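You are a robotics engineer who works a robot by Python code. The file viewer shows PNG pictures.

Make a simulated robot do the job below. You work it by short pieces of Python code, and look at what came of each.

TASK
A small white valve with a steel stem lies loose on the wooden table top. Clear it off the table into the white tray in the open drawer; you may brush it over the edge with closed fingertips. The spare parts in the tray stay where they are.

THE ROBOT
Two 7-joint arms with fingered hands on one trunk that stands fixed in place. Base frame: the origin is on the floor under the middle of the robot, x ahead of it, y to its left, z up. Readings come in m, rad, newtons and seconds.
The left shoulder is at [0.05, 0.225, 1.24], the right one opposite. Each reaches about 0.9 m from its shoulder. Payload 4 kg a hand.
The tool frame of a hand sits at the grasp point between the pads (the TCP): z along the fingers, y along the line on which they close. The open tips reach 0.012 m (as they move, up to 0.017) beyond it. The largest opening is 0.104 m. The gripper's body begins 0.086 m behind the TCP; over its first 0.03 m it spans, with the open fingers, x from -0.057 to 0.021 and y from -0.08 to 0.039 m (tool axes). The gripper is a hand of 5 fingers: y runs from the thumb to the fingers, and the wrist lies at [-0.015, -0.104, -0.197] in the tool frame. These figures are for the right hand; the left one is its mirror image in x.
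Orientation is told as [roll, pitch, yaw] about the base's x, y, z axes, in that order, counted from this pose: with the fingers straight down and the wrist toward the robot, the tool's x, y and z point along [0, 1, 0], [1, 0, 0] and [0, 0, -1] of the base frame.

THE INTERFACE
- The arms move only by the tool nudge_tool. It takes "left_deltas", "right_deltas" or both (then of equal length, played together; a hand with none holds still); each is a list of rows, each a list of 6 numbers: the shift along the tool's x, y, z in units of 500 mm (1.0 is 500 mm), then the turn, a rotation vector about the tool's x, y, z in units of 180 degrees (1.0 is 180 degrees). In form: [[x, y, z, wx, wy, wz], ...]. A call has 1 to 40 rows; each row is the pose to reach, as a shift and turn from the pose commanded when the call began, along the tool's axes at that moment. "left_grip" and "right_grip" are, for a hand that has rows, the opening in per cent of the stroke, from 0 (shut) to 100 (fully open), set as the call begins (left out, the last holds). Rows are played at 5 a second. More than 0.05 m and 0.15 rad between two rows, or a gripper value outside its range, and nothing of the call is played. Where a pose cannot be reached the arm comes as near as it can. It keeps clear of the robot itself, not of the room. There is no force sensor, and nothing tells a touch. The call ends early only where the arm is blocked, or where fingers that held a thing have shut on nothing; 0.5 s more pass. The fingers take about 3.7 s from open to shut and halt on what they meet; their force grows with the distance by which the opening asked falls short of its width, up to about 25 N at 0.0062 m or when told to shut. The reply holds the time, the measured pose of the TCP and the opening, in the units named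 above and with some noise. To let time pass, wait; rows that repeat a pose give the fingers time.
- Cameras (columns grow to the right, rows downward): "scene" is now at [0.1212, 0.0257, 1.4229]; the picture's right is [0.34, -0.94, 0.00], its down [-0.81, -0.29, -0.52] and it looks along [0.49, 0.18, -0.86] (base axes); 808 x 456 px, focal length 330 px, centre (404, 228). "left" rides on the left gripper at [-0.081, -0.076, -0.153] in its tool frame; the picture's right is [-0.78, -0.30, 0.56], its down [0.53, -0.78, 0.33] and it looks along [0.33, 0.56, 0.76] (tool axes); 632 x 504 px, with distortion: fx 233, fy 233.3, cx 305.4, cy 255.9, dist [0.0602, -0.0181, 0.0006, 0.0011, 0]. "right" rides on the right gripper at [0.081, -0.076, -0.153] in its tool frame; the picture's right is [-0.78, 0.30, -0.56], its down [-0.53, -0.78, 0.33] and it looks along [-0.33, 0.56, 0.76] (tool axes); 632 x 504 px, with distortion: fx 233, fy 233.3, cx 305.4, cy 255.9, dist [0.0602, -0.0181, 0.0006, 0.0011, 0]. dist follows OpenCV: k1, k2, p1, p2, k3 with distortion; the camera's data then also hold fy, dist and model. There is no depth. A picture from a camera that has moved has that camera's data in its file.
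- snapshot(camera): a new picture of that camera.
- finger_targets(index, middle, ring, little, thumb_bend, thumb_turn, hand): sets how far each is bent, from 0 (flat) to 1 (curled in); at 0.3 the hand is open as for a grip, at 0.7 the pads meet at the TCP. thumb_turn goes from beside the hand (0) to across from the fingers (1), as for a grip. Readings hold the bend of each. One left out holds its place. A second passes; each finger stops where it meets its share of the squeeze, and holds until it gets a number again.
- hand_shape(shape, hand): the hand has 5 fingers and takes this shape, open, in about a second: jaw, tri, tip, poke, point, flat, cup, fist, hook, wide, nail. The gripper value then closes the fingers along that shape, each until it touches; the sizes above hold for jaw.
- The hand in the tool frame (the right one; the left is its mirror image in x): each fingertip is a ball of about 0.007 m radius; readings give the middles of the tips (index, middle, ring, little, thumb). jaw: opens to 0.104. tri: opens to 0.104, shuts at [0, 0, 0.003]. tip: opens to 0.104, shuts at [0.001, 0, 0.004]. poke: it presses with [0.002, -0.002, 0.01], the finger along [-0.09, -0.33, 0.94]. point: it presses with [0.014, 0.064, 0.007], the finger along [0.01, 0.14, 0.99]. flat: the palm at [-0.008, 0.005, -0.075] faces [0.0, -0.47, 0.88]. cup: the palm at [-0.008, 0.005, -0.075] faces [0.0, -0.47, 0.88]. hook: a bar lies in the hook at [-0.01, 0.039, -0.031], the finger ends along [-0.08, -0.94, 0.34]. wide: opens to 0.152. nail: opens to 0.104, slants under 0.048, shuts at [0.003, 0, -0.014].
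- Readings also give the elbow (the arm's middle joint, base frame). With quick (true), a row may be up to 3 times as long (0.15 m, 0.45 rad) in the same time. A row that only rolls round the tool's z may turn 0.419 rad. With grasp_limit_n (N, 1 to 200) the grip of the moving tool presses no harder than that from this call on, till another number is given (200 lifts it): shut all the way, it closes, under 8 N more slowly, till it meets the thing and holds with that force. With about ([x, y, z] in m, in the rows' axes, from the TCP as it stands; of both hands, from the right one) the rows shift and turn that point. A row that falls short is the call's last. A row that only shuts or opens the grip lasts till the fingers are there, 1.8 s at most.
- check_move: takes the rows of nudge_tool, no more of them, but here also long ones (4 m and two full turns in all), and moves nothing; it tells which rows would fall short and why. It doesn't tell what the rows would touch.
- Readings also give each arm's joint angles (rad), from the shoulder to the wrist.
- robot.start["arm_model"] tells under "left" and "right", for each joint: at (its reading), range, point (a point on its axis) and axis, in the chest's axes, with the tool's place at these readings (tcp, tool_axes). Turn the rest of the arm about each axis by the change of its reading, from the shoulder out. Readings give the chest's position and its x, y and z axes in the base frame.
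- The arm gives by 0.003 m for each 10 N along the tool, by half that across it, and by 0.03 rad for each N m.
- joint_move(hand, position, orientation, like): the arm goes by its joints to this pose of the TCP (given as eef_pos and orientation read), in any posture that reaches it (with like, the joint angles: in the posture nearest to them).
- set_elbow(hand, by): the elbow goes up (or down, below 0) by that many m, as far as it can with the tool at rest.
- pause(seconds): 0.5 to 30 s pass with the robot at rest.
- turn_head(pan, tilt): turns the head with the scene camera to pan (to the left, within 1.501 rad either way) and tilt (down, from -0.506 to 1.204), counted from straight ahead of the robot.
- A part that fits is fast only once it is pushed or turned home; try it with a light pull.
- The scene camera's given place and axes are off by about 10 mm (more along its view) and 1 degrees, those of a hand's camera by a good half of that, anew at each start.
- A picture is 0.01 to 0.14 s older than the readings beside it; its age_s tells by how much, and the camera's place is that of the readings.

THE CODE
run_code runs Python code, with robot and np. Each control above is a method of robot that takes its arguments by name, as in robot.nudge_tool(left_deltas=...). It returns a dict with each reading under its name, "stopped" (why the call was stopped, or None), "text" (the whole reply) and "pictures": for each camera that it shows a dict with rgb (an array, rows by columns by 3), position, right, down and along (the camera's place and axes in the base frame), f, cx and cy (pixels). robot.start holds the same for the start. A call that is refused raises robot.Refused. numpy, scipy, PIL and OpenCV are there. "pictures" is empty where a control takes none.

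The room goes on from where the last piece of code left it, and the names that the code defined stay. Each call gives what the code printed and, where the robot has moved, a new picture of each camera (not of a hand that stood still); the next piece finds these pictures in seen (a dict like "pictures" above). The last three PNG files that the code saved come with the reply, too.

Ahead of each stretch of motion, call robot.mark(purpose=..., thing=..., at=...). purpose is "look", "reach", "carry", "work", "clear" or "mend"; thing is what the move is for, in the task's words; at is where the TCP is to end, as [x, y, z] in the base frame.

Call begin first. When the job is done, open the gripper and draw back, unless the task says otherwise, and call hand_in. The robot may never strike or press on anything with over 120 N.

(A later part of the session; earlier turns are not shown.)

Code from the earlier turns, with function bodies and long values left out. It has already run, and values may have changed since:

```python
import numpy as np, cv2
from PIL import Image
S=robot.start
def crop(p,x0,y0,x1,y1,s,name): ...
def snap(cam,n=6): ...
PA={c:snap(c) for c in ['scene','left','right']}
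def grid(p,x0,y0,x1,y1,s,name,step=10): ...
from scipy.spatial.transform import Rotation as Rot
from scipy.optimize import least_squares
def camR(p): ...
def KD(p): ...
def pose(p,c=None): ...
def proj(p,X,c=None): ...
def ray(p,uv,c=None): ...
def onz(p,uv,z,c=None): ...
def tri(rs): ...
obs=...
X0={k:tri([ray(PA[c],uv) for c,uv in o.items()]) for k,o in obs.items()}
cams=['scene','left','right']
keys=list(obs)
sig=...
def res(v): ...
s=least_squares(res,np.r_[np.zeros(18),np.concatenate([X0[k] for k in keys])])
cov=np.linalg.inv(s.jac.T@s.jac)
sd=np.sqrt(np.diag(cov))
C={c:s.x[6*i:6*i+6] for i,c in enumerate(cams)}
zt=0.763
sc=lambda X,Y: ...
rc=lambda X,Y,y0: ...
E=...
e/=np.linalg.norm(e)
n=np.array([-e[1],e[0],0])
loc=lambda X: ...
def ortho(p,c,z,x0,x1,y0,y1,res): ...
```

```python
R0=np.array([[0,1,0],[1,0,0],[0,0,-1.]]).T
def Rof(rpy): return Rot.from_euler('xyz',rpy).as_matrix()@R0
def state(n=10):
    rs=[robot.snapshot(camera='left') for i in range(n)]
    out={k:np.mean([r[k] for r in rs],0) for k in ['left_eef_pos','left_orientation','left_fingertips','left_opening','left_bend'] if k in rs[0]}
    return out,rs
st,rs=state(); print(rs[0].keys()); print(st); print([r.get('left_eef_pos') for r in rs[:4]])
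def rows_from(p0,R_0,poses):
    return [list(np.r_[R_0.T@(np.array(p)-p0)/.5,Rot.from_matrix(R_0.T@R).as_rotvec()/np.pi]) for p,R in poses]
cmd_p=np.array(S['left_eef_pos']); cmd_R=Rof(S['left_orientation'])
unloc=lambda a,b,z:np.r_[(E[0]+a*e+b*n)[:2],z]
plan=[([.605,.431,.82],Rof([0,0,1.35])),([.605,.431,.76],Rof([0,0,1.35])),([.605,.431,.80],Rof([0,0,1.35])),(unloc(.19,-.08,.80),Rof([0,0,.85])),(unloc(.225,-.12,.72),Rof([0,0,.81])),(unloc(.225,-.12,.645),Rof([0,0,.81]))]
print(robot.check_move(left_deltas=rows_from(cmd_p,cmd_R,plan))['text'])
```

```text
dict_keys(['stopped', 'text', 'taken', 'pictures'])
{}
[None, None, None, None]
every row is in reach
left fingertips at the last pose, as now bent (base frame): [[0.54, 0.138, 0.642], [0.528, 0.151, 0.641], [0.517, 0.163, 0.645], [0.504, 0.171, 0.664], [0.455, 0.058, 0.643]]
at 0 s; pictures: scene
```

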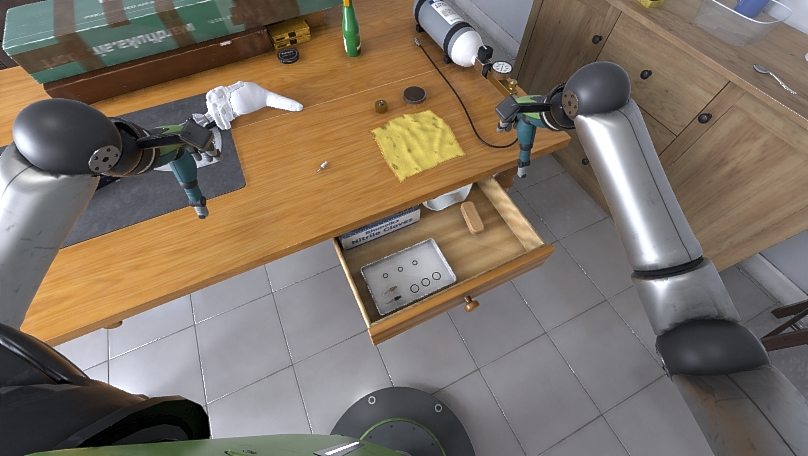

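```python
from scipy.spatial.transform import Slerp
def ease(N):
    t=np.arange(1,N+1)/N; return t*t*(3-2*t)
def play(poses,**kw):
    global cmd_p,cmd_R,last
    last=robot.nudge_tool(left_deltas=rows_from(cmd_p,cmd_R,poses),**kw)
    cmd_p=np.array(poses[-1][0],float); cmd_R=poses[-1][1]
    print(last['stopped']); print('\n'.join(l for l in last['text'].split('\n') if not l.startswith(('right','chest','head')))); print('cmd',cmd_p)
    return last
def line(p,R,N):
    sl=Slerp([0,1],Rot.from_matrix([cmd_R,R])); p=np.array(p)
    return [(cmd_p+(p-cmd_p)*t,sl(t).as_matrix()) for t in ease(N)]
robot.mark(purpose='reach',thing='small white valve',at=[.605,.431,.81])
r=robot.hand_shape(shape='nail',hand='left'); print(r['left_eef_pos'],r['left_orientation'],r['left_fingertips'])
cmd_p=(cmd_p+np.array(r['left_eef_pos']))/2
r1=play(line([.605,.431,.81],Rof([0,0,1.35]),15),left_grip=23)
PB={c:snap(c) for c in cams}
```

```text
[0.3495, 0.4551, 0.9887] [0.0, 0.001, 0.5] [[0.0001, 0.0576, 0.0037], [0.0091, -0.0035, -0.0421], [0.0252, -0.008, -0.0509], [0.0368, -0.009, -0.0565], [-0.0001, -0.059, 0.0027]]
None
time: 4.4
left_eef_pos: [0.604, 0.4315, 0.8102]
left_orientation: [0.001, 0.004, 1.345]
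left_opening: 0.0236
left_shape: nail
left_bend: [0.71, 0.93, 0.95, 0.96, 0.5, 1.0]
left_fingertips: [[-0.0036, 0.0191, -0.0132], [0.0092, -0.0041, -0.0468], [0.0246, -0.0071, -0.0547], [0.0366, -0.0079, -0.0629], [-0.0028, -0.0196, -0.0147]]
left_joint angles: [0.567, 0.442, -0.323, 1.246, -0.098, -1.623, 1.422]
left_elbow: [0.2381, 0.3686, 0.9825]
left joints allow a turn about the tool's z of: [2.793, -1.047]
cmd [0.605 0.431 0.81 ]
at 4 s; pictures: scene, left
```

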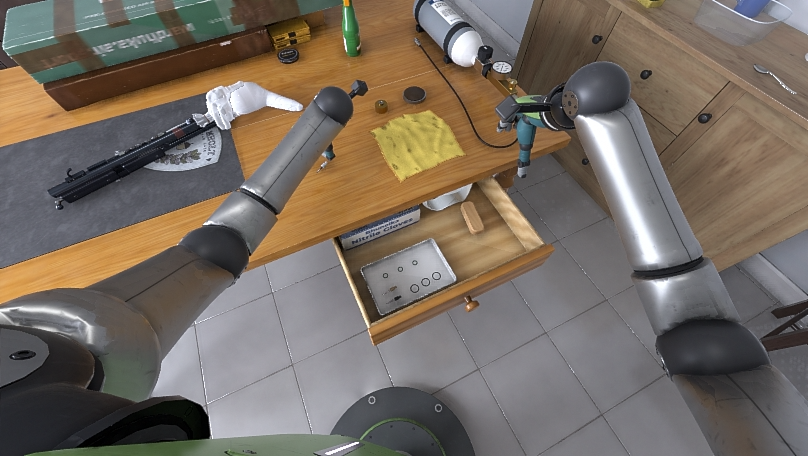

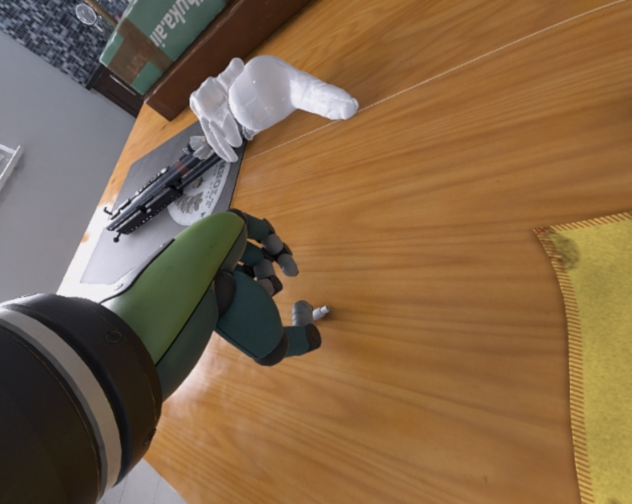

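```python
print({a:b for a,b in PB['left'].items() if a!='rgb'})
grid(PB['left'],250,225,360,345,9,'a.png')
grid(PB['scene'],300,130,360,190,14,'b.png')
grid(PB['left'],300,0,632,504,3,'c.png',20)
Rm=Rof(r1['left_orientation']); tips=np.array(r1['left_eef_pos'])+np.array(r1['left_fingertips'])@Rm.T
print(tips); print(proj(PB['left'],tips[[0,4]]),proj(PB['left'],tips[[0,4]],C['left']),proj(PB['scene'],tips[[0,4]],C['scene']))
XX={k:s.x[18+3*j:21+3*j] for j,k in enumerate(keys)}
for k in ['vtip','vbody','vstem','cfl','A']: print(k,proj(PB['left'],XX[k],C['left']))
```

```text
{'position': array([0.6645, 0.3385, 0.9629]), 'right': array([ 0.6901, -0.464 , -0.5554]), 'down': array([-0.695 , -0.6389, -0.3297]), 'along': array([-0.2019,  0.6136, -0.7634]), 'f': 233.0, 'cx': 305.4, 'cy': 255.9, 'fy': 233.3, 'dist': array([ 0.0602, -0.0181,  0.0006,  0.0011,  0.    ]), 'model': 'radial', 'age_s': 0.048}
[[0.6118 0.4494 0.8233]
 [0.5942 0.4297 0.857 ]
 [0.5785 0.4303 0.865 ]
 [0.5667 0.4322 0.8732]
 [0.6024 0.4118 0.825 ]]
[[292.4745 270.7885]
 [304.9983 316.0685]] [[293.2788 265.0453]
 [305.9413 308.9792]] [[312.9186 145.7417]
 [324.614  151.8273]]
vtip [343.5498 293.9309]
vbody [331.5437 300.8834]
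vstem [314.859  310.5964]
cfl [560.8464 208.6611]
A [652.0407 507.125 ]
at 4 s; pictures: a.png, b.png, c.png
```

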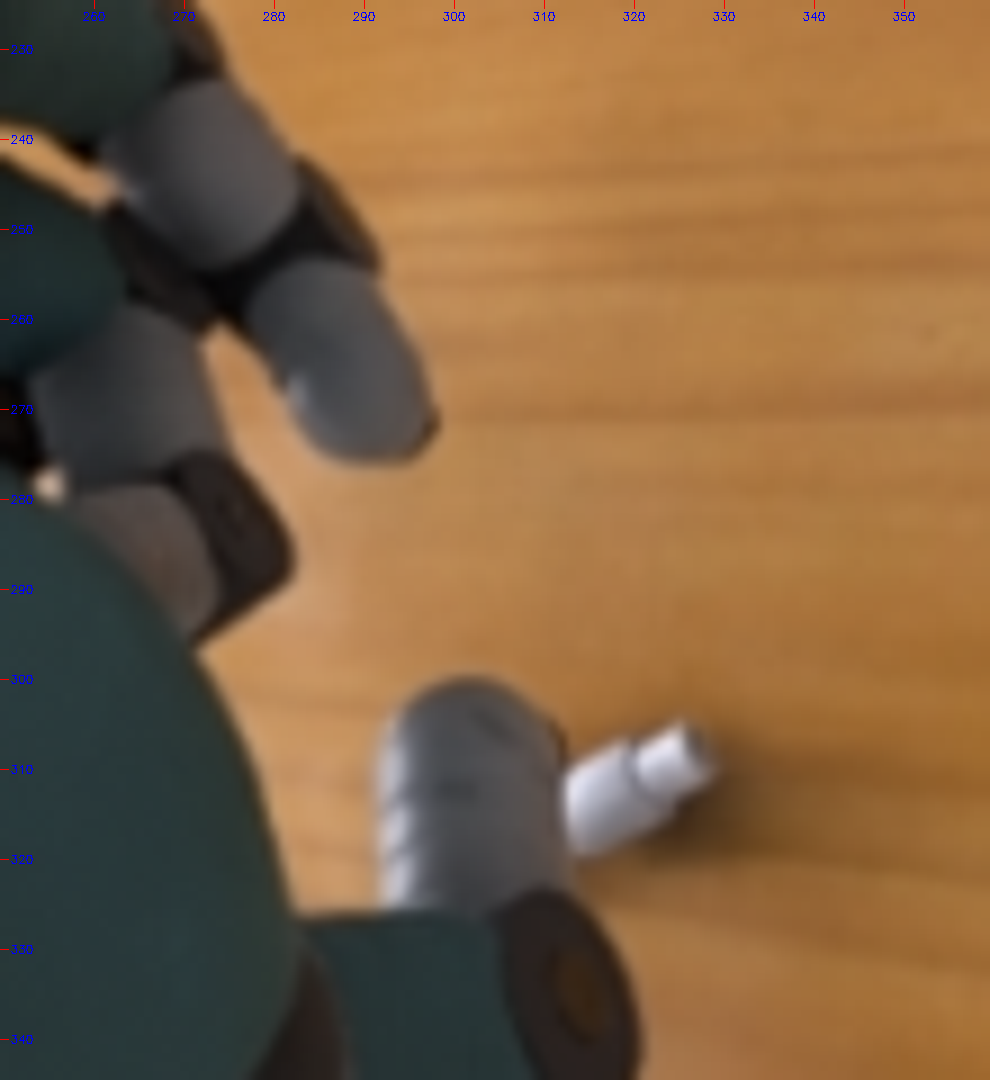

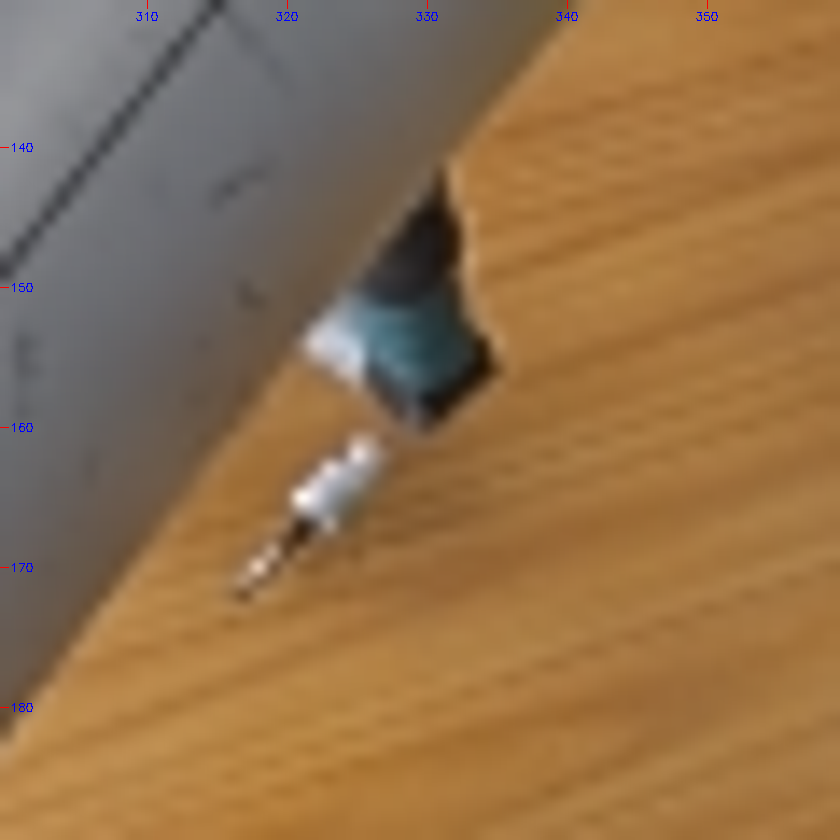

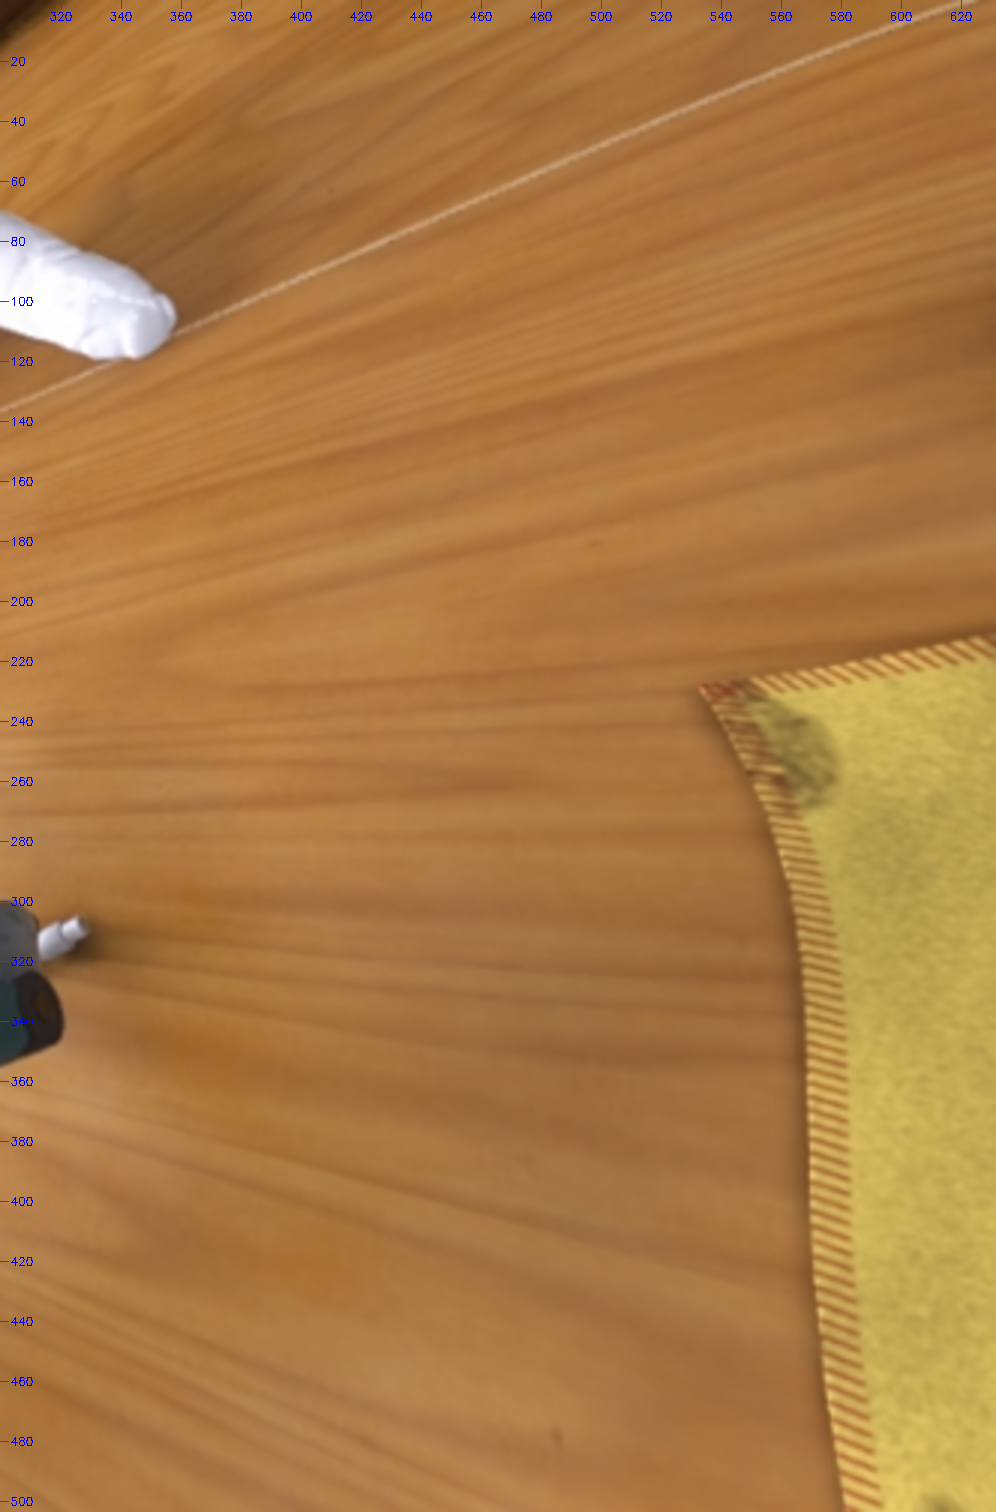

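```python
views={'scene':(PA['scene'],'scene'),'left':(PA['left'],'left'),'right':(PA['right'],'right'),'leftB':(PB['left'],'left')}
obs['vtip']['leftB']=(327.3,308.5); obs['vbody']['leftB']=(317.5,313); obs['cfl']['leftB']=(532,227.5)
obs['knot2']={'leftB':(485,478.5),'right':(98.3,141.5),'left':(498.9,134.9)}
def tipsof(r,h='left'): return np.array(r[h+'_eef_pos'])+np.array(r[h+'_fingertips'])@Rof(r[h+'_orientation']).T
known=[('leftB',tips[0],(290,267.5),2.),('leftB',tips[4],(302,310),2.),('scene',tips[4],(324.2,153),1.5)]
def BA():
    global C,XX,CV
    keys=list(obs); vs=list(views); nv=len(vs); o=18+6*nv
    def unpack(v):
        Cc={c:v[6*i:6*i+6] for i,c in enumerate(cams)}
        return Cc,{w:Cc[views[w][1]]+v[18+6*i:24+6*i] for i,w in enumerate(vs)}
    def res(v):
        Cc,Cv=unpack(v); r=[Cc[c]/sig[c] for c in cams]+[v[18:o]/np.tile([.0005]*3+[.002]*3,nv)]
        for j,k in enumerate(keys):
            for w,uv in obs[k].items(): r.append((proj(views[w][0],v[o+3*j:o+3+3*j],Cv[w])-uv)/0.7)
        for w,X,uv,sg in known: r.append((proj(views[w][0],X,Cv[w])-uv)/sg)
        return np.concatenate(r)
    x0=np.r_[np.zeros(o),np.concatenate([tri([ray(views[w][0],uv) for w,uv in obs[k].items()]) for k in keys])]
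    s=least_squares(res,x0); sd=np.sqrt(np.diag(np.linalg.inv(s.jac.T@s.jac)))
    C,CV=unpack(s.x); print(C,s.cost); XX={k:s.x[o+3*j:o+3+3*j] for j,k in enumerate(keys)}
    for j,k in enumerate(keys): print(k,XX[k],sd[o+3*j:o+3+3*j],[np.round(proj(views[w][0],XX[k],CV[w])-uv,1).tolist() for w,uv in obs[k].items()])
    for w,X,uv,sg in known: print(w,proj(views[w][0],X,CV[w])-uv)
BA()
```

```text
{'scene': array([-0.0021, -0.0074,  0.0215,  0.002 , -0.0059, -0.0108]), 'left': array([ 0.0025,  0.001 , -0.0109, -0.0078, -0.0002,  0.006 ]), 'right': array([ 0.0004,  0.0005, -0.0057,  0.0048, -0.0012,  0.0018])} 13.202276445300004
vtip [0.606  0.4173 0.7857] [0.0012 0.0015 0.0023] [[0.4, -0.1], [0.5, 0.4], [0.1, -0.1], [-0.2, -0.2]]
vstem [0.5722 0.4296 0.7768] [0.0046 0.0027 0.0065] [[-0.0, 0.1], [-0.0, -0.1]]
vbody [0.595  0.4216 0.7833] [0.0013 0.0015 0.0023] [[0.3, -0.2], [0.1, 0.2], [-0.1, -0.1]]
A [0.6559 0.2535 0.7812] [0.0017 0.0018 0.0026] [[-0.0, -0.2], [-0.0, 0.0], [-0.1, 0.1]]
B [0.7205 0.239  0.781 ] [0.002  0.0019 0.0028] [[-0.1, 0.2], [0.2, 0.2], [0.2, -0.3]]
C [0.6682 0.2003 0.781 ] [0.0018 0.0019 0.0028] [[-0.1, -0.1], [-0.0, -0.1], [-0.0, 0.1]]
cnl [0.6144 0.2224 0.7787] [0.0016 0.0019 0.0026] [[0.2, 0.1], [-0.1, -0.1], [-0.1, 0.0]]
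cfl [0.7464 0.3673 0.7794] [0.0018 0.0016 0.0028] [[-1.2, 0.8], [-0.7, -0.2], [-0.3, -0.1], [0.4, 0.2]]
cnr [0.7573 0.096  0.7816] [0.0075 0.003  0.0097] [[0.0, 0.0], [-0.0, -0.0]]
brass [0.8418 0.3666 0.8057] [0.0029 0.0021 0.003 ] [[0.1, 0.1], [0.1, 0.2], [0.1, -0.2]]
knot [0.57   0.1996 0.7795] [0.0016 0.0019 0.0026] [[0.0, 0.0], [0.0, -0.0]]
g1 [0.4181 0.1881 0.6662] [0.002  0.0024 0.0051] [[-0.0, 0.0], [0.0, -0.0]]
g3 [0.4745 0.133  0.6683] [0.0021 0.0025 0.0046] [[-0.1, -0.1], [0.0, 0.1]]
b3 [0.4595 0.0723 0.6676] [0.0023 0.0026 0.0048] [[-0.2, -0.1], [0.0, 0.1]]
boxl [0.4478 0.3073 0.6656] [0.0023 0.0021 0.006 ] [[0.3, -0.4], [-0.1, 0.4]]
boxr [0.5944 0.1621 0.6685] [0.002  0.0021 0.0034] [[-0.3, 0.3], [-0.2, -0.4], [-0.1, 0.3]]
dfr [ 0.585  -0.1656  0.7415] [0.0033 0.0041 0.0059] [[0.4, -0.1], [-0.2, -0.1]]
knot2 [0.6239 0.2891 0.7791] [0.0014 0.0017 0.0023] [[-0.1, 0.0], [0.2, 0.0], [0.1, -0.1]]
leftB [ 0.1258 -0.1597]
leftB [-0.1764 -0.7161]
scene [ 0.5086 -1.1638]
at 4 s; pictures: none, as the robot has not moved
```

```python
zt=.778
for k in ['vtip','vbody','vstem']:
    for w in obs[k]: print(k,w,onz(views[w][0],obs[k][w],zt+.0055,CV[w]))
def orthog(ws,z,x0,x1,y0,y1,res,name,step=.01):
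    ims=[]
    for w in ws:
        im=ortho(views[w][0],CV[w],z,x0,x1,y0,y1,res).copy()
        for x in np.arange(np.ceil(x0/step)*step,x1,step):
            Y=int((x1-x)/res); cv2.line(im,(0,Y),(10,Y),(0,0,255),1); cv2.putText(im,'%.2f'%x,(12,Y+4),0,.35,(0,0,255),1)
        for y in np.arange(np.ceil(y0/step)*step,y1,step):
            X=int((y1-y)/res); cv2.line(im,(X,0),(X,10),(0,0,255),1); cv2.putText(im,'%.2f'%y,(X-12,22),0,.35,(0,0,255),1)
        ims.append(im)
    Image.fromarray(np.hstack(ims)).save(name)
orthog(['scene','left','right','leftB'],zt+.0055,.55,.62,.40,.445,.000125,'a.png')
```

```text
vtip scene [0.6071 0.4196 0.7835]
vtip left [0.6088 0.4185 0.7835]
vtip right [0.6065 0.4198 0.7835]
vtip leftB [0.6053 0.418  0.7835]
vbody scene [0.5939 0.4217 0.7835]
vbody left [0.5954 0.4216 0.7835]
vbody leftB [0.5951 0.4214 0.7835]
vstem scene [0.568  0.4255 0.7835]
vstem left [0.5675 0.4279 0.7835]
at 4 s; pictures: a.png
```

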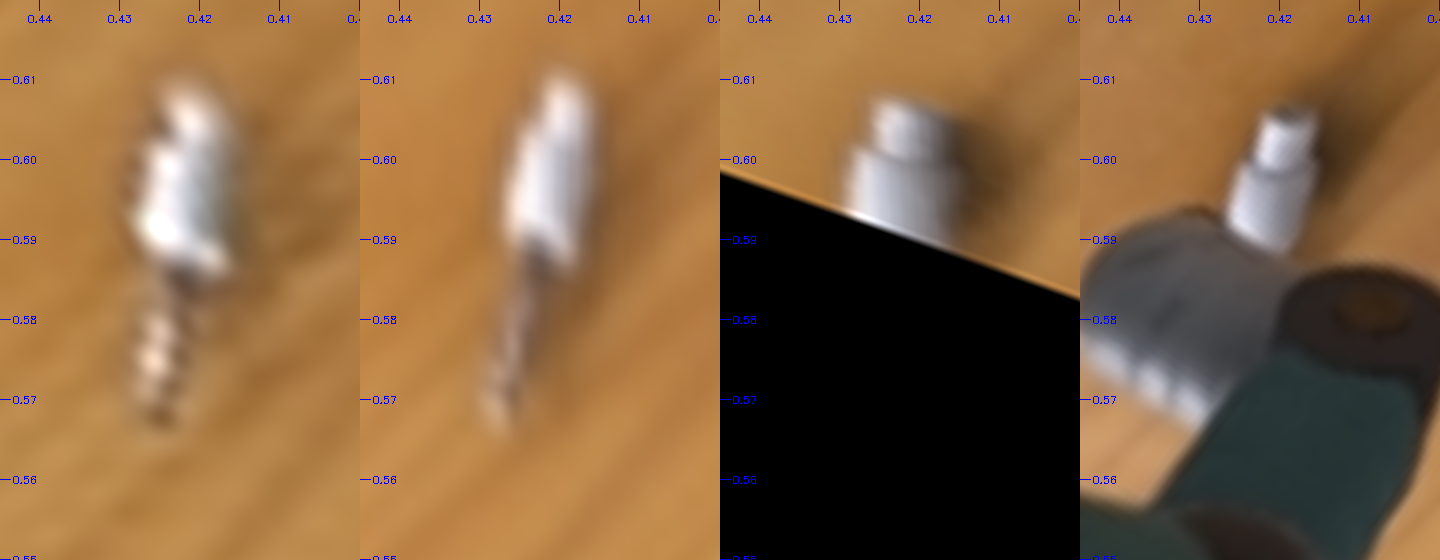

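```python
robot.mark(purpose='reach',thing='small white valve',at=[.5914,.4219,.771])
tg=np.array([.5914,.4219,.778]); N=6; ps=[]
for t in np.arange(1,N+1)/N:
    a=min(1,t*1.5); a=a*a*(3-2*a); b=t*t*(3-2*t)
    ps.append((cmd_p+(tg-cmd_p)*np.array([a,a,b]),cmd_R))
r2=play(ps)
PC={c:snap(c) for c in ['left','scene']}
grid(PC['left'],250,225,360,345,9,'a.png'); grid(PC['scene'],300,130,360,190,14,'b.png')
t2=tipsof(r2); print(t2[[0,4]],t2[[0,4]].mean(0))
for k in ['vtip','vbody','vstem','cfl','knot2']: print(k,proj(PC['left'],XX[k],C['left']))
grid(PC['left'],400,150,632,504,4,'c.png',20)
```

```text
None
time: 6.0
left_eef_pos: [0.5903, 0.4222, 0.7786]
left_orientation: [0.0, 0.002, 1.355]
left_opening: 0.0236
left_shape: nail
left_bend: [0.71, 0.93, 0.95, 0.96, 0.5, 1.0]
left_fingertips: [[-0.0036, 0.0191, -0.0132], [0.0092, -0.0041, -0.0468], [0.0246, -0.0071, -0.0547], [0.0366, -0.0079, -0.0629], [-0.0028, -0.0196, -0.0147]]
left_joint angles: [0.513, 0.421, -0.328, 1.241, -0.122, -1.587, 1.47]
left_elbow: [0.2249, 0.3631, 0.9691]
left joints allow a turn about the tool's z of: [2.793, -1.047]
cmd [0.5914 0.4219 0.778 ]
[[0.5979 0.4401 0.7918]
 [0.5888 0.4025 0.7933]] [0.5934 0.4213 0.7926]
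vtip [313.418  281.4073]
vbody [303.2221 287.3924]
vstem [285.5885 299.4566]
cfl [547.6819 176.6077]
knot2 [487.9962 464.3068]
at 6 s; pictures: scene, left, a.png, b.png, c.png
```

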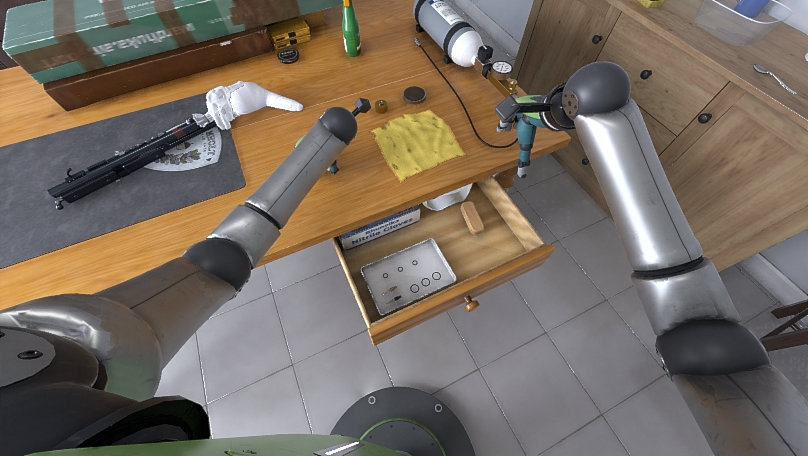

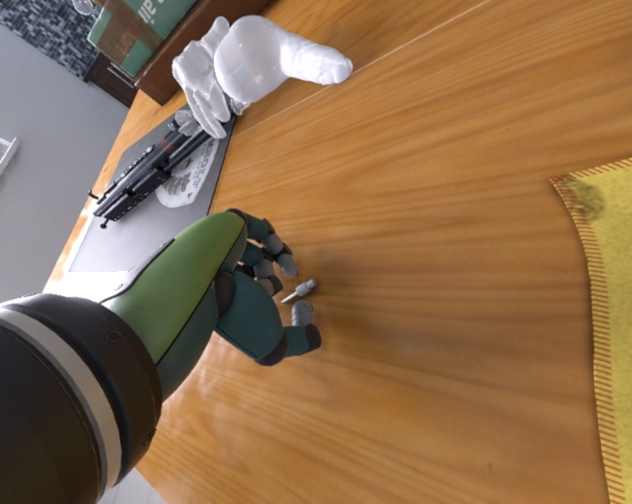

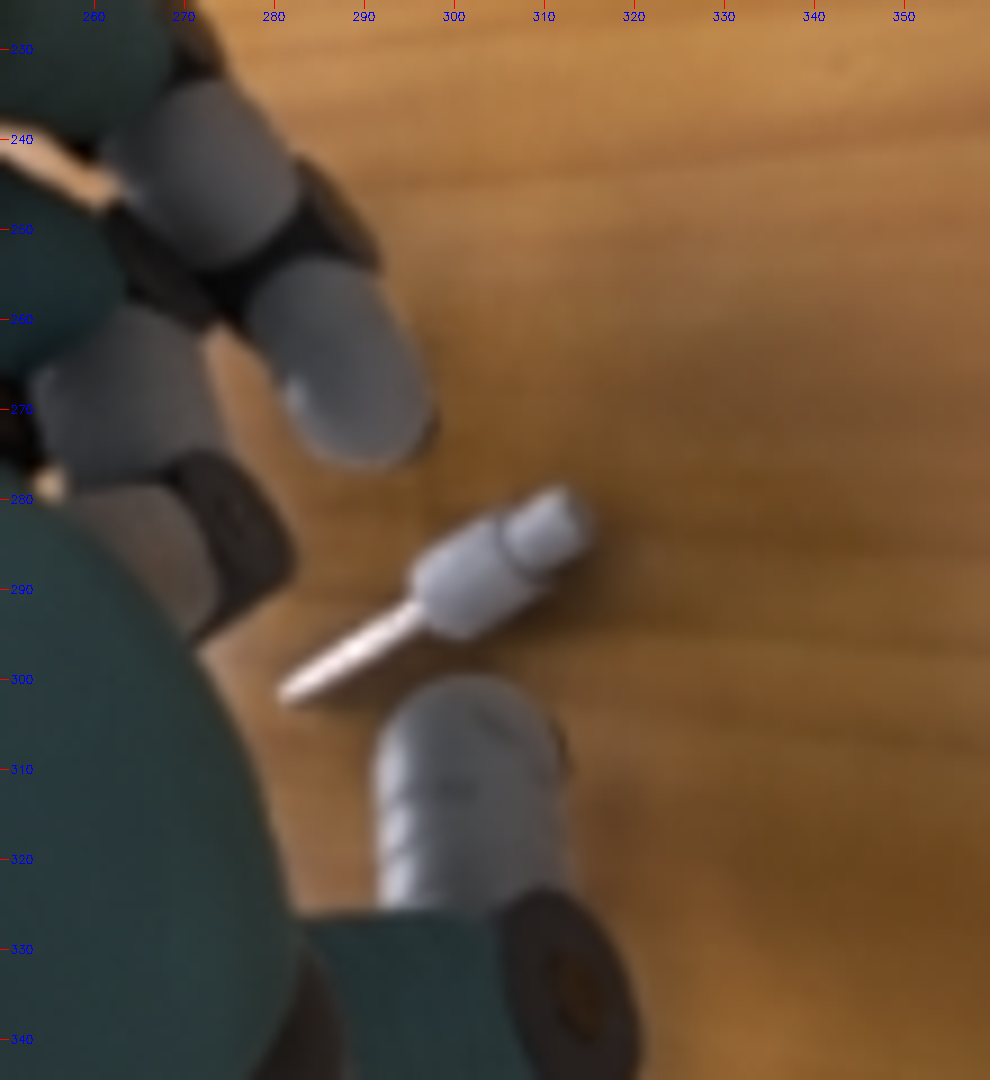

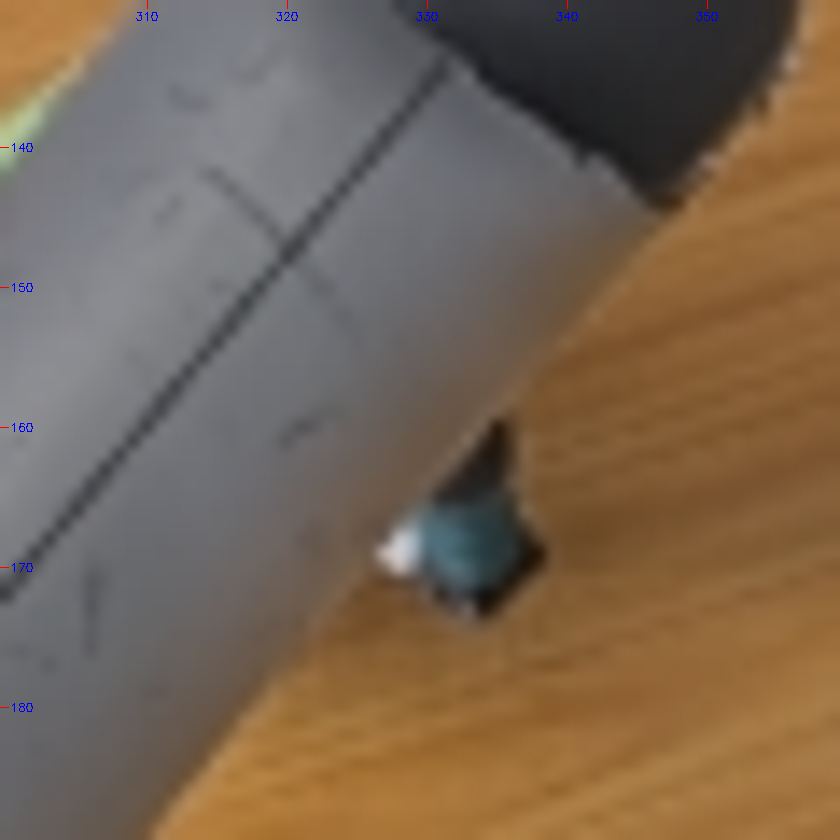

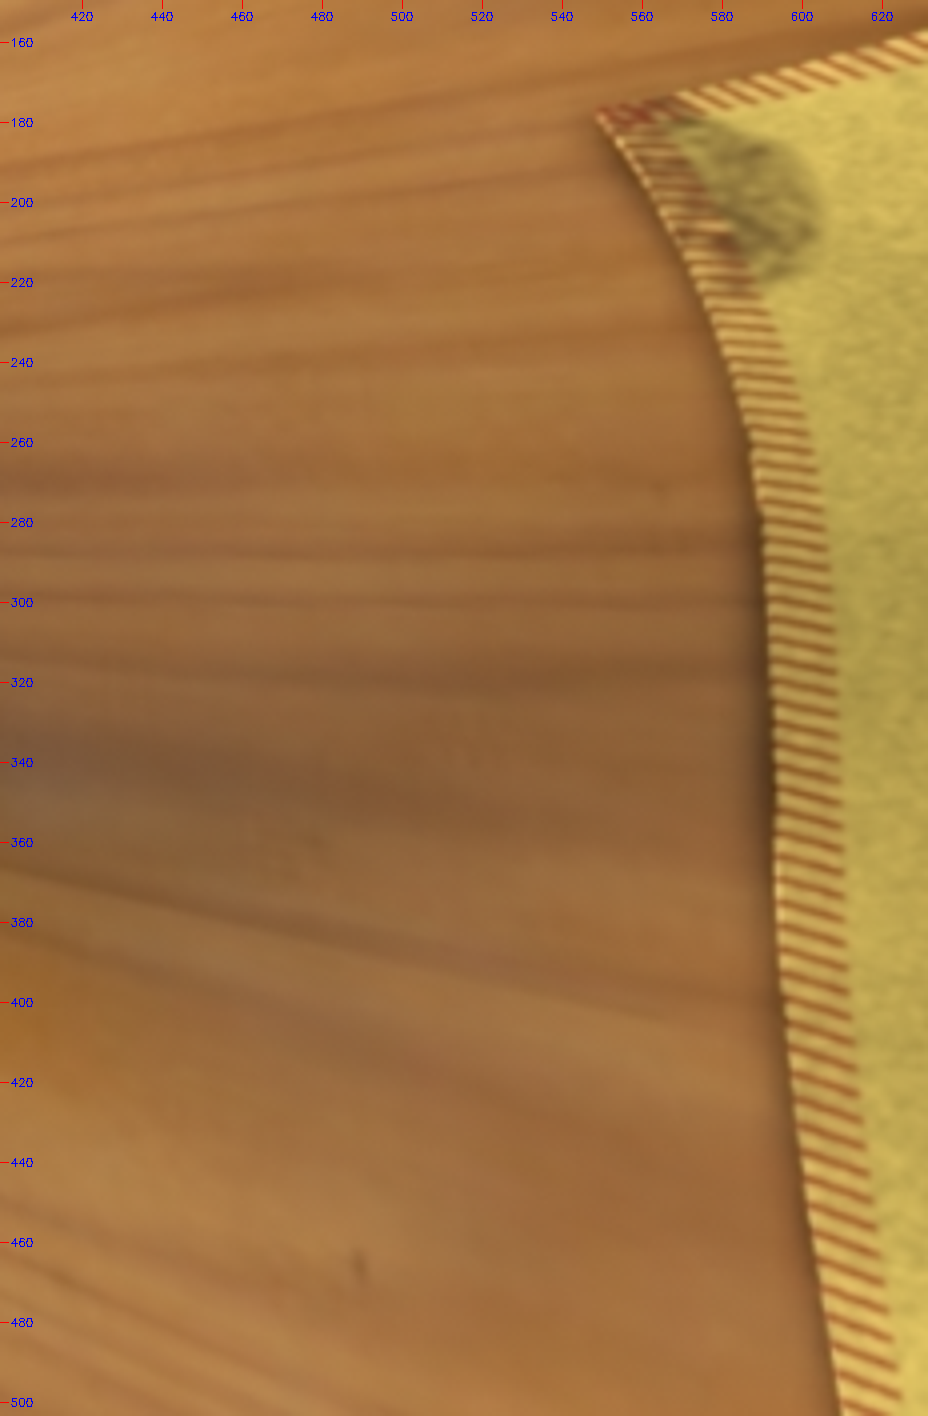

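```python
views['leftC']=(PC['left'],'left')
obs['vtip']['leftC']=(313.5,282); obs['vbody']['leftC']=(303,288.4); obs['vbody']['leftB']=(317,313.4); obs['vstem']['leftC']=(281,301.8); obs['cfl']['leftC']=(548,177.3); obs['knot2']['leftC']=(489.3,465.8)
known.append(('leftC',t2[0],(290,267.5),2.)); known.append(('leftC',t2[4],(302,310),2.))
BA()
```

```text
{'scene': array([-0.002 , -0.0079,  0.0213,  0.0016, -0.0064, -0.0107]), 'left': array([ 0.0023,  0.0007, -0.0105, -0.0082,  0.0003,  0.0061]), 'right': array([ 0.0003,  0.0002, -0.0054,  0.005 , -0.0015,  0.0016])} 13.938233226308924
vtip [0.6061 0.4174 0.7858] [0.001  0.0013 0.002 ] [[0.5, -0.0], [0.5, 0.4], [0.1, -0.1], [-0.3, -0.2], [0.0, -0.0]]
vstem [0.5697 0.4288 0.781 ] [0.0011 0.0014 0.0021] [[-0.5, -0.1], [-0.1, -0.2], [0.1, 0.2]]
vbody [0.5947 0.4214 0.7837] [0.0011 0.0013 0.0021] [[0.4, -0.2], [0.2, 0.3], [-0.0, -0.1], [-0.1, -0.1]]
A [0.656  0.2537 0.7812] [0.0015 0.0017 0.0025] [[0.0, -0.2], [-0.0, 0.0], [-0.1, 0.1]]
B [0.7205 0.2393 0.7811] [0.0019 0.0017 0.0027] [[-0.0, 0.2], [0.2, 0.2], [0.2, -0.3]]
C [0.6683 0.2005 0.7811] [0.0017 0.0017 0.0027] [[-0.1, -0.1], [-0.0, -0.1], [-0.1, 0.1]]
cnl [0.6145 0.2226 0.7788] [0.0015 0.0017 0.0025] [[0.2, 0.1], [-0.1, -0.1], [-0.1, 0.0]]
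cfl [0.7463 0.3675 0.7794] [0.0016 0.0015 0.0025] [[-1.1, 0.9], [-0.8, -0.1], [-0.3, -0.1], [0.3, 0.2], [0.1, -0.1]]
cnr [0.7573 0.0963 0.7817] [0.0075 0.0028 0.0096] [[0.0, 0.0], [-0.0, -0.0]]
brass [0.8417 0.3667 0.8058] [0.0027 0.002  0.0029] [[0.1, 0.1], [0.1, 0.1], [0.1, -0.2]]
knot [0.5702 0.1998 0.7795] [0.0014 0.0017 0.0025] [[0.0, 0.1], [0.0, -0.1]]
g1 [0.4181 0.1884 0.6665] [0.0018 0.0022 0.005 ] [[0.0, -0.0], [-0.0, 0.0]]
g3 [0.4746 0.1333 0.6681] [0.0019 0.0023 0.0045] [[-0.1, -0.1], [0.0, 0.1]]
b3 [0.4596 0.0726 0.6674] [0.0021 0.0024 0.0047] [[-0.2, -0.1], [0.0, 0.1]]
boxl [0.4478 0.3075 0.6661] [0.0022 0.0019 0.0059] [[0.4, -0.5], [-0.1, 0.4]]
boxr [0.5945 0.1623 0.6687] [0.0018 0.0019 0.0032] [[-0.2, 0.3], [-0.2, -0.4], [-0.1, 0.3]]
dfr [ 0.5853 -0.1654  0.7411] [0.0032 0.0039 0.0058] [[0.3, -0.1], [-0.2, -0.1]]
knot2 [0.624  0.2892 0.7792] [0.0012 0.0015 0.0021] [[0.0, 0.1], [0.2, 0.1], [0.1, -0.1], [-0.2, -0.0]]
leftB [ 0.1222 -0.0701]
leftB [-0.1409 -0.5287]
scene [ 0.6338 -1.0564]
leftC [0.0559 0.035 ]
leftC [-0.2114 -0.5873]
at 6 s; pictures: none, as the robot has not moved
```

```python
r3=play(line([.5918,.4220,.7705],cmd_R,3))
PD=snap('left'); grid(PD,250,225,360,345,9,'a.png'); t3=tipsof(r3); print(t3[[0,4]])
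```

```text
None
time: 6.8
left_eef_pos: [0.591, 0.423, 0.7729]
left_orientation: [-0.002, 0.002, 1.355]
left_opening: 0.0238
left_shape: nail
left_bend: [0.72, 0.93, 0.95, 0.96, 0.5, 1.0]
left_fingertips: [[-0.0032, 0.0186, -0.0145], [0.0092, -0.0041, -0.0468], [0.0246, -0.0071, -0.0547], [0.0366, -0.0079, -0.0629], [-0.0028, -0.0196, -0.0147]]
left_joint angles: [0.515, 0.417, -0.328, 1.222, -0.126, -1.571, 1.475]
left_elbow: [0.2266, 0.3597, 0.9685]
left joints allow a turn about the tool's z of: [2.793, -1.047]
cmd [0.5918 0.422  0.7705]
[[0.5981 0.4405 0.7874]
 [0.5895 0.4033 0.7876]]
at 7 s; pictures: scene, left, a.png
```

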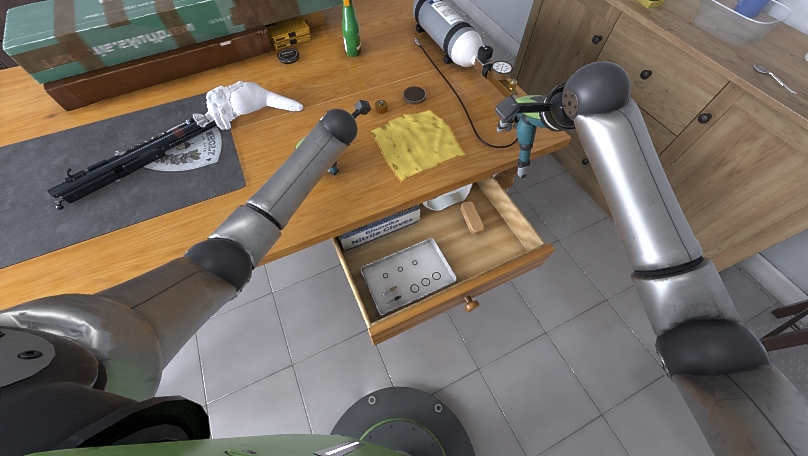

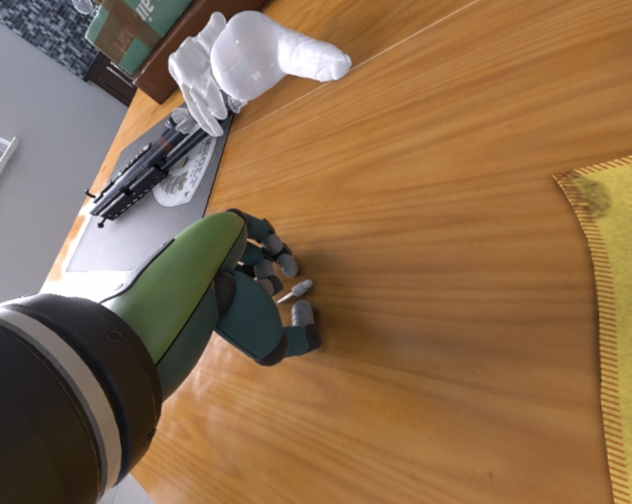

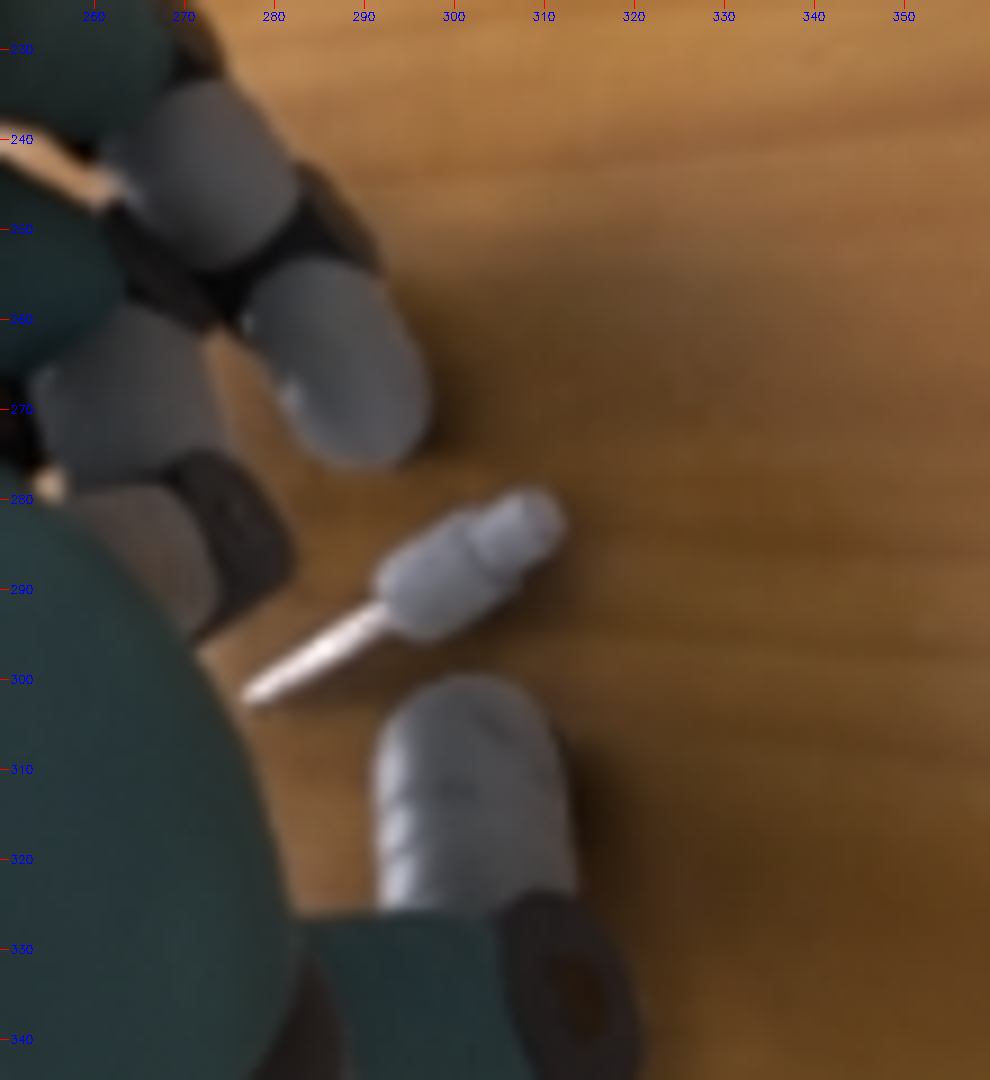

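```python
r4=play([(cmd_p,cmd_R)],left_grip=0,grasp_limit_n=5)
PD=snap('left'); grid(PD,250,225,360,345,9,'a.png'); print(tipsof(r4)[[0,4]])
```

```text
None
time: 8.5
left_eef_pos: [0.5912, 0.423, 0.7731]
left_orientation: [-0.004, -0.001, 1.354]
left_opening: 0.0035
left_shape: nail
left_bend: [0.76, 0.96, 0.98, 0.99, 0.5, 1.0]
left_fingertips: [[-0.0043, 0.0064, -0.0137], [0.0089, -0.0034, -0.0514], [0.0249, -0.0071, -0.0594], [0.0355, -0.0079, -0.0643], [-0.0029, -0.0111, -0.0168]]
left_joint angles: [0.513, 0.417, -0.328, 1.222, -0.127, -1.569, 1.478]
left_elbow: [0.2266, 0.3597, 0.9685]
left joints allow a turn about the tool's z of: [2.793, -1.047]
cmd [0.5918 0.422  0.7705]
[[0.5967 0.4283 0.7868]
 [0.5916 0.4115 0.7899]]
at 8 s; pictures: scene, left, a.png
```

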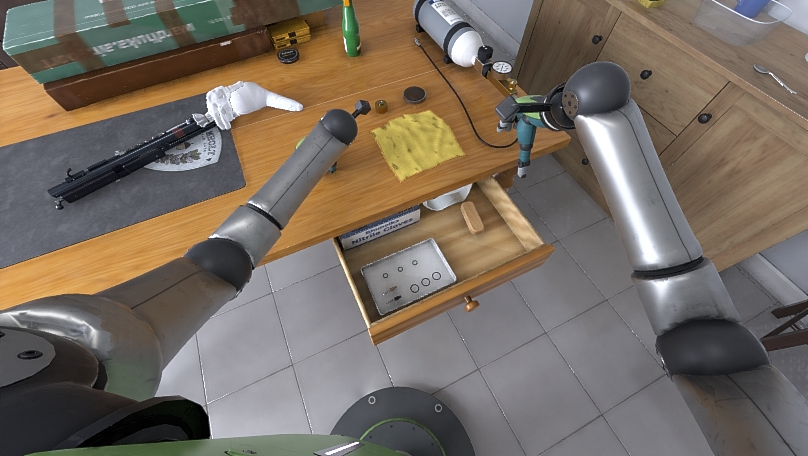

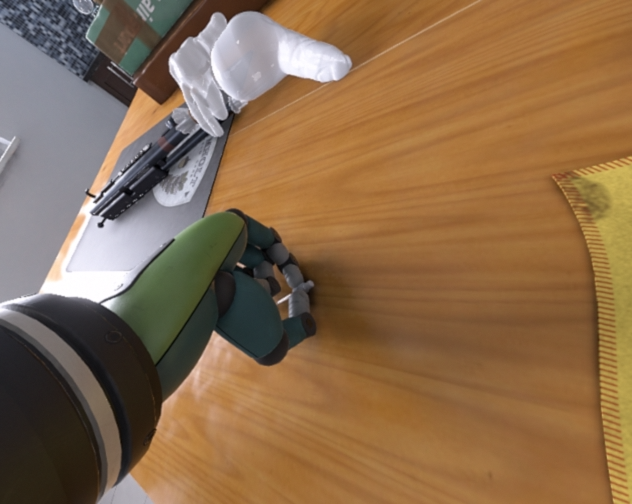

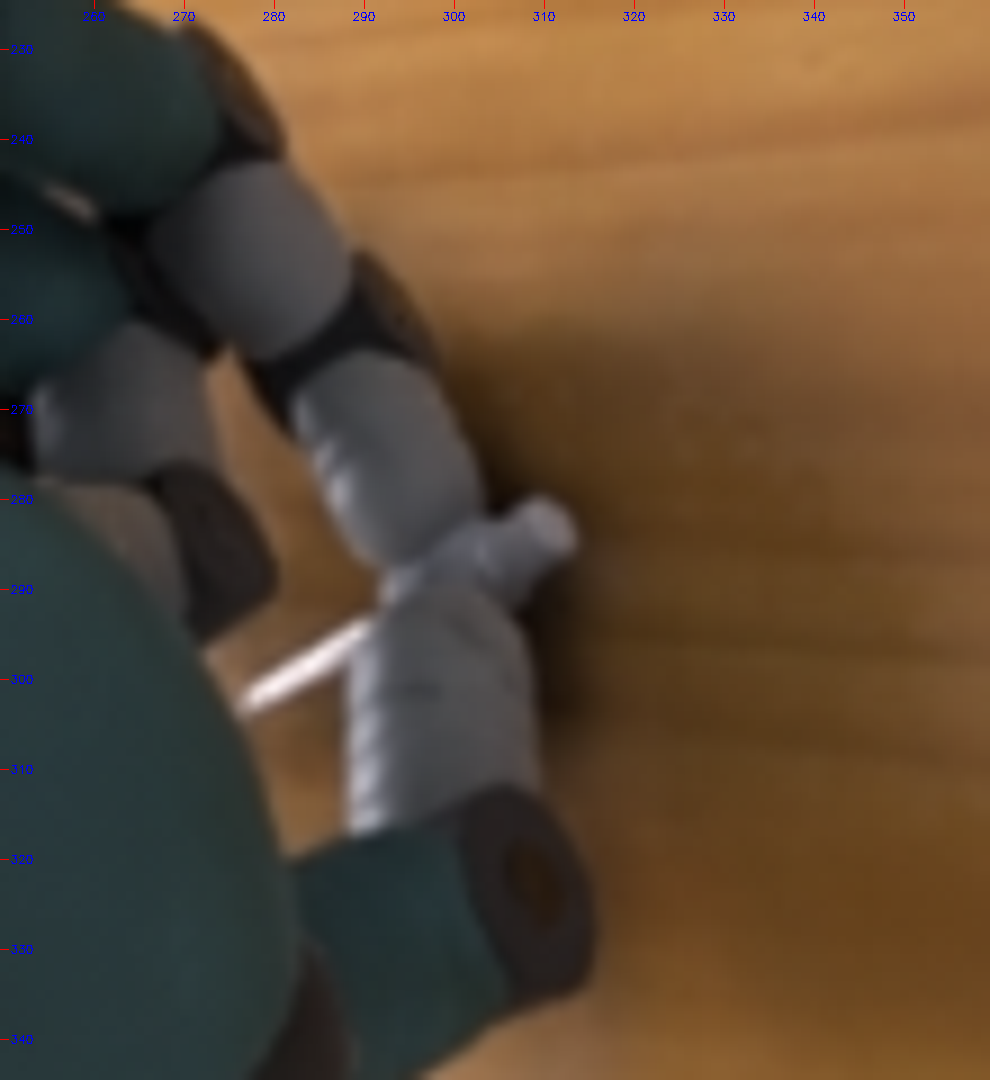

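```python
robot.mark(purpose='carry',thing='small white valve',at=[.5918,.422,.8025])
r5=play([(cmd_p+[0,0,.008*i],cmd_R) for i in range(1,5)])
PD=snap('left'); grid(PD,250,225,360,345,9,'a.png'); print(tipsof(r5)[[0,4]])
grid(snap('scene'),300,130,360,190,14,'b.png')
zt=.7795
E=[onz(PA['scene'],sc(*q),zt,CV['scene']) for q in [(0,332),(400,170),(820,5)]]+[onz(PA['right'],rc(*q,20),zt,CV['right']) for q in [(178,762),(390,818)]]
e=E[2]-E[0]; e/=np.linalg.norm(e); n=np.array([-e[1],e[0],0]); print(np.array(E),np.arctan2(n[1],n[0]))
for nm,q,z in [('tray FL',(200,490),.68),('tray FR',(562,337),.68),('tray NR',(688,552),.68),('tray NL',(307,730),.68),('g1',(327,527),.668),('g2',(402,496),.668),('g3',(474,463),.668),('b1',(473,592),.668),('b2',(528,560),.668),('b3',(582,530),.668),('v1',(365,593),.671),('v2',(387,640),.671),('dr NL',(245,790),.742),('dr NR',(1125,372),.742)]:
    X=onz(PA['scene'],sc(*q),z,CV['scene']); print(nm,X,loc(X))
print('rim FR',tri([ray(PA['scene'],sc(560,343),CV['scene']),ray(PA['right'],rc(452,342,220),CV['right'])]))
print('rim NR',tri([ray(PA['scene'],sc(681,550),CV['scene']),ray(PA['right'],rc(275,770,220),CV['right'])]))
print('rim FL',tri([ray(PA['scene'],sc(207,494),CV['scene']),ray(PA['left'],(557.8,294.5),CV['left'])]))
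```

```text
None
time: 9.7
left_eef_pos: [0.5901, 0.423, 0.8028]
left_orientation: [0.001, 0.004, 1.355]
left_opening: 0.0024
left_shape: nail
left_bend: [0.75, 1.0, 1.0, 1.0, 0.5, 1.0]
left_fingertips: [[-0.004, 0.0063, -0.014], [0.0083, -0.0024, -0.057], [0.0246, -0.0056, -0.0633], [0.0375, -0.0064, -0.0686], [-0.002, -0.012, -0.0144]]
left_joint angles: [0.522, 0.431, -0.312, 1.295, -0.117, -1.644, 1.442]
left_elbow: [0.225, 0.3628, 0.9719]
left joints allow a turn about the tool's z of: [2.967, -1.222]
cmd [0.5918 0.422  0.8025]
[[0.5954 0.4283 0.8168]
 [0.5895 0.4109 0.8172]]
[[0.4102 0.3347 0.7795]
 [0.5536 0.2011 0.7795]
 [0.7216 0.0409 0.7795]
 [0.5421 0.2158 0.7795]
 [0.573  0.1864 0.7795]] 0.8144088502993894
tray FL [0.4091 0.2502 0.68  ] [ 0.0572 -0.0622  0.68  ]
tray FR [0.5513 0.1131 0.68  ] [ 0.2546 -0.0643  0.68  ]
tray NR [0.461  0.0212 0.68  ] [ 0.2521 -0.1931  0.68  ]
tray NL [0.3196 0.157  0.68  ] [ 0.0561 -0.1914  0.68  ]
g1 [0.4174 0.1881 0.668 ] [ 0.1058 -0.1017  0.668 ]
g2 [0.4454 0.1599 0.668 ] [ 0.1455 -0.1029  0.668 ]
g3 [0.4745 0.1329 0.668 ] [ 0.1852 -0.1026  0.668 ]
b1 [0.411  0.1108 0.668 ] [ 0.1543 -0.1623  0.668 ]
b2 [0.4355 0.0916 0.668 ] [ 0.1852 -0.1595  0.668 ]
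b3 [0.4593 0.0721 0.668 ] [ 0.2159 -0.1573  0.668 ]
v1 [0.3916 0.158  0.671 ] [ 0.1077 -0.1413  0.671 ]
v2 [0.3738 0.14   0.671 ] [ 0.1071 -0.1666  0.671 ]
dr NL [0.2731 0.1604 0.742 ] [ 0.0199 -0.2209  0.742 ]
dr NR [ 0.5894 -0.1417  0.742 ] [ 0.4573 -0.2235  0.742 ]
rim FR [0.548  0.1136 0.6795]
rim NR [0.4622 0.0242 0.677 ]
rim FL [0.4109 0.2472 0.6757]
at 10 s; pictures: scene, left, a.png, b.png
```

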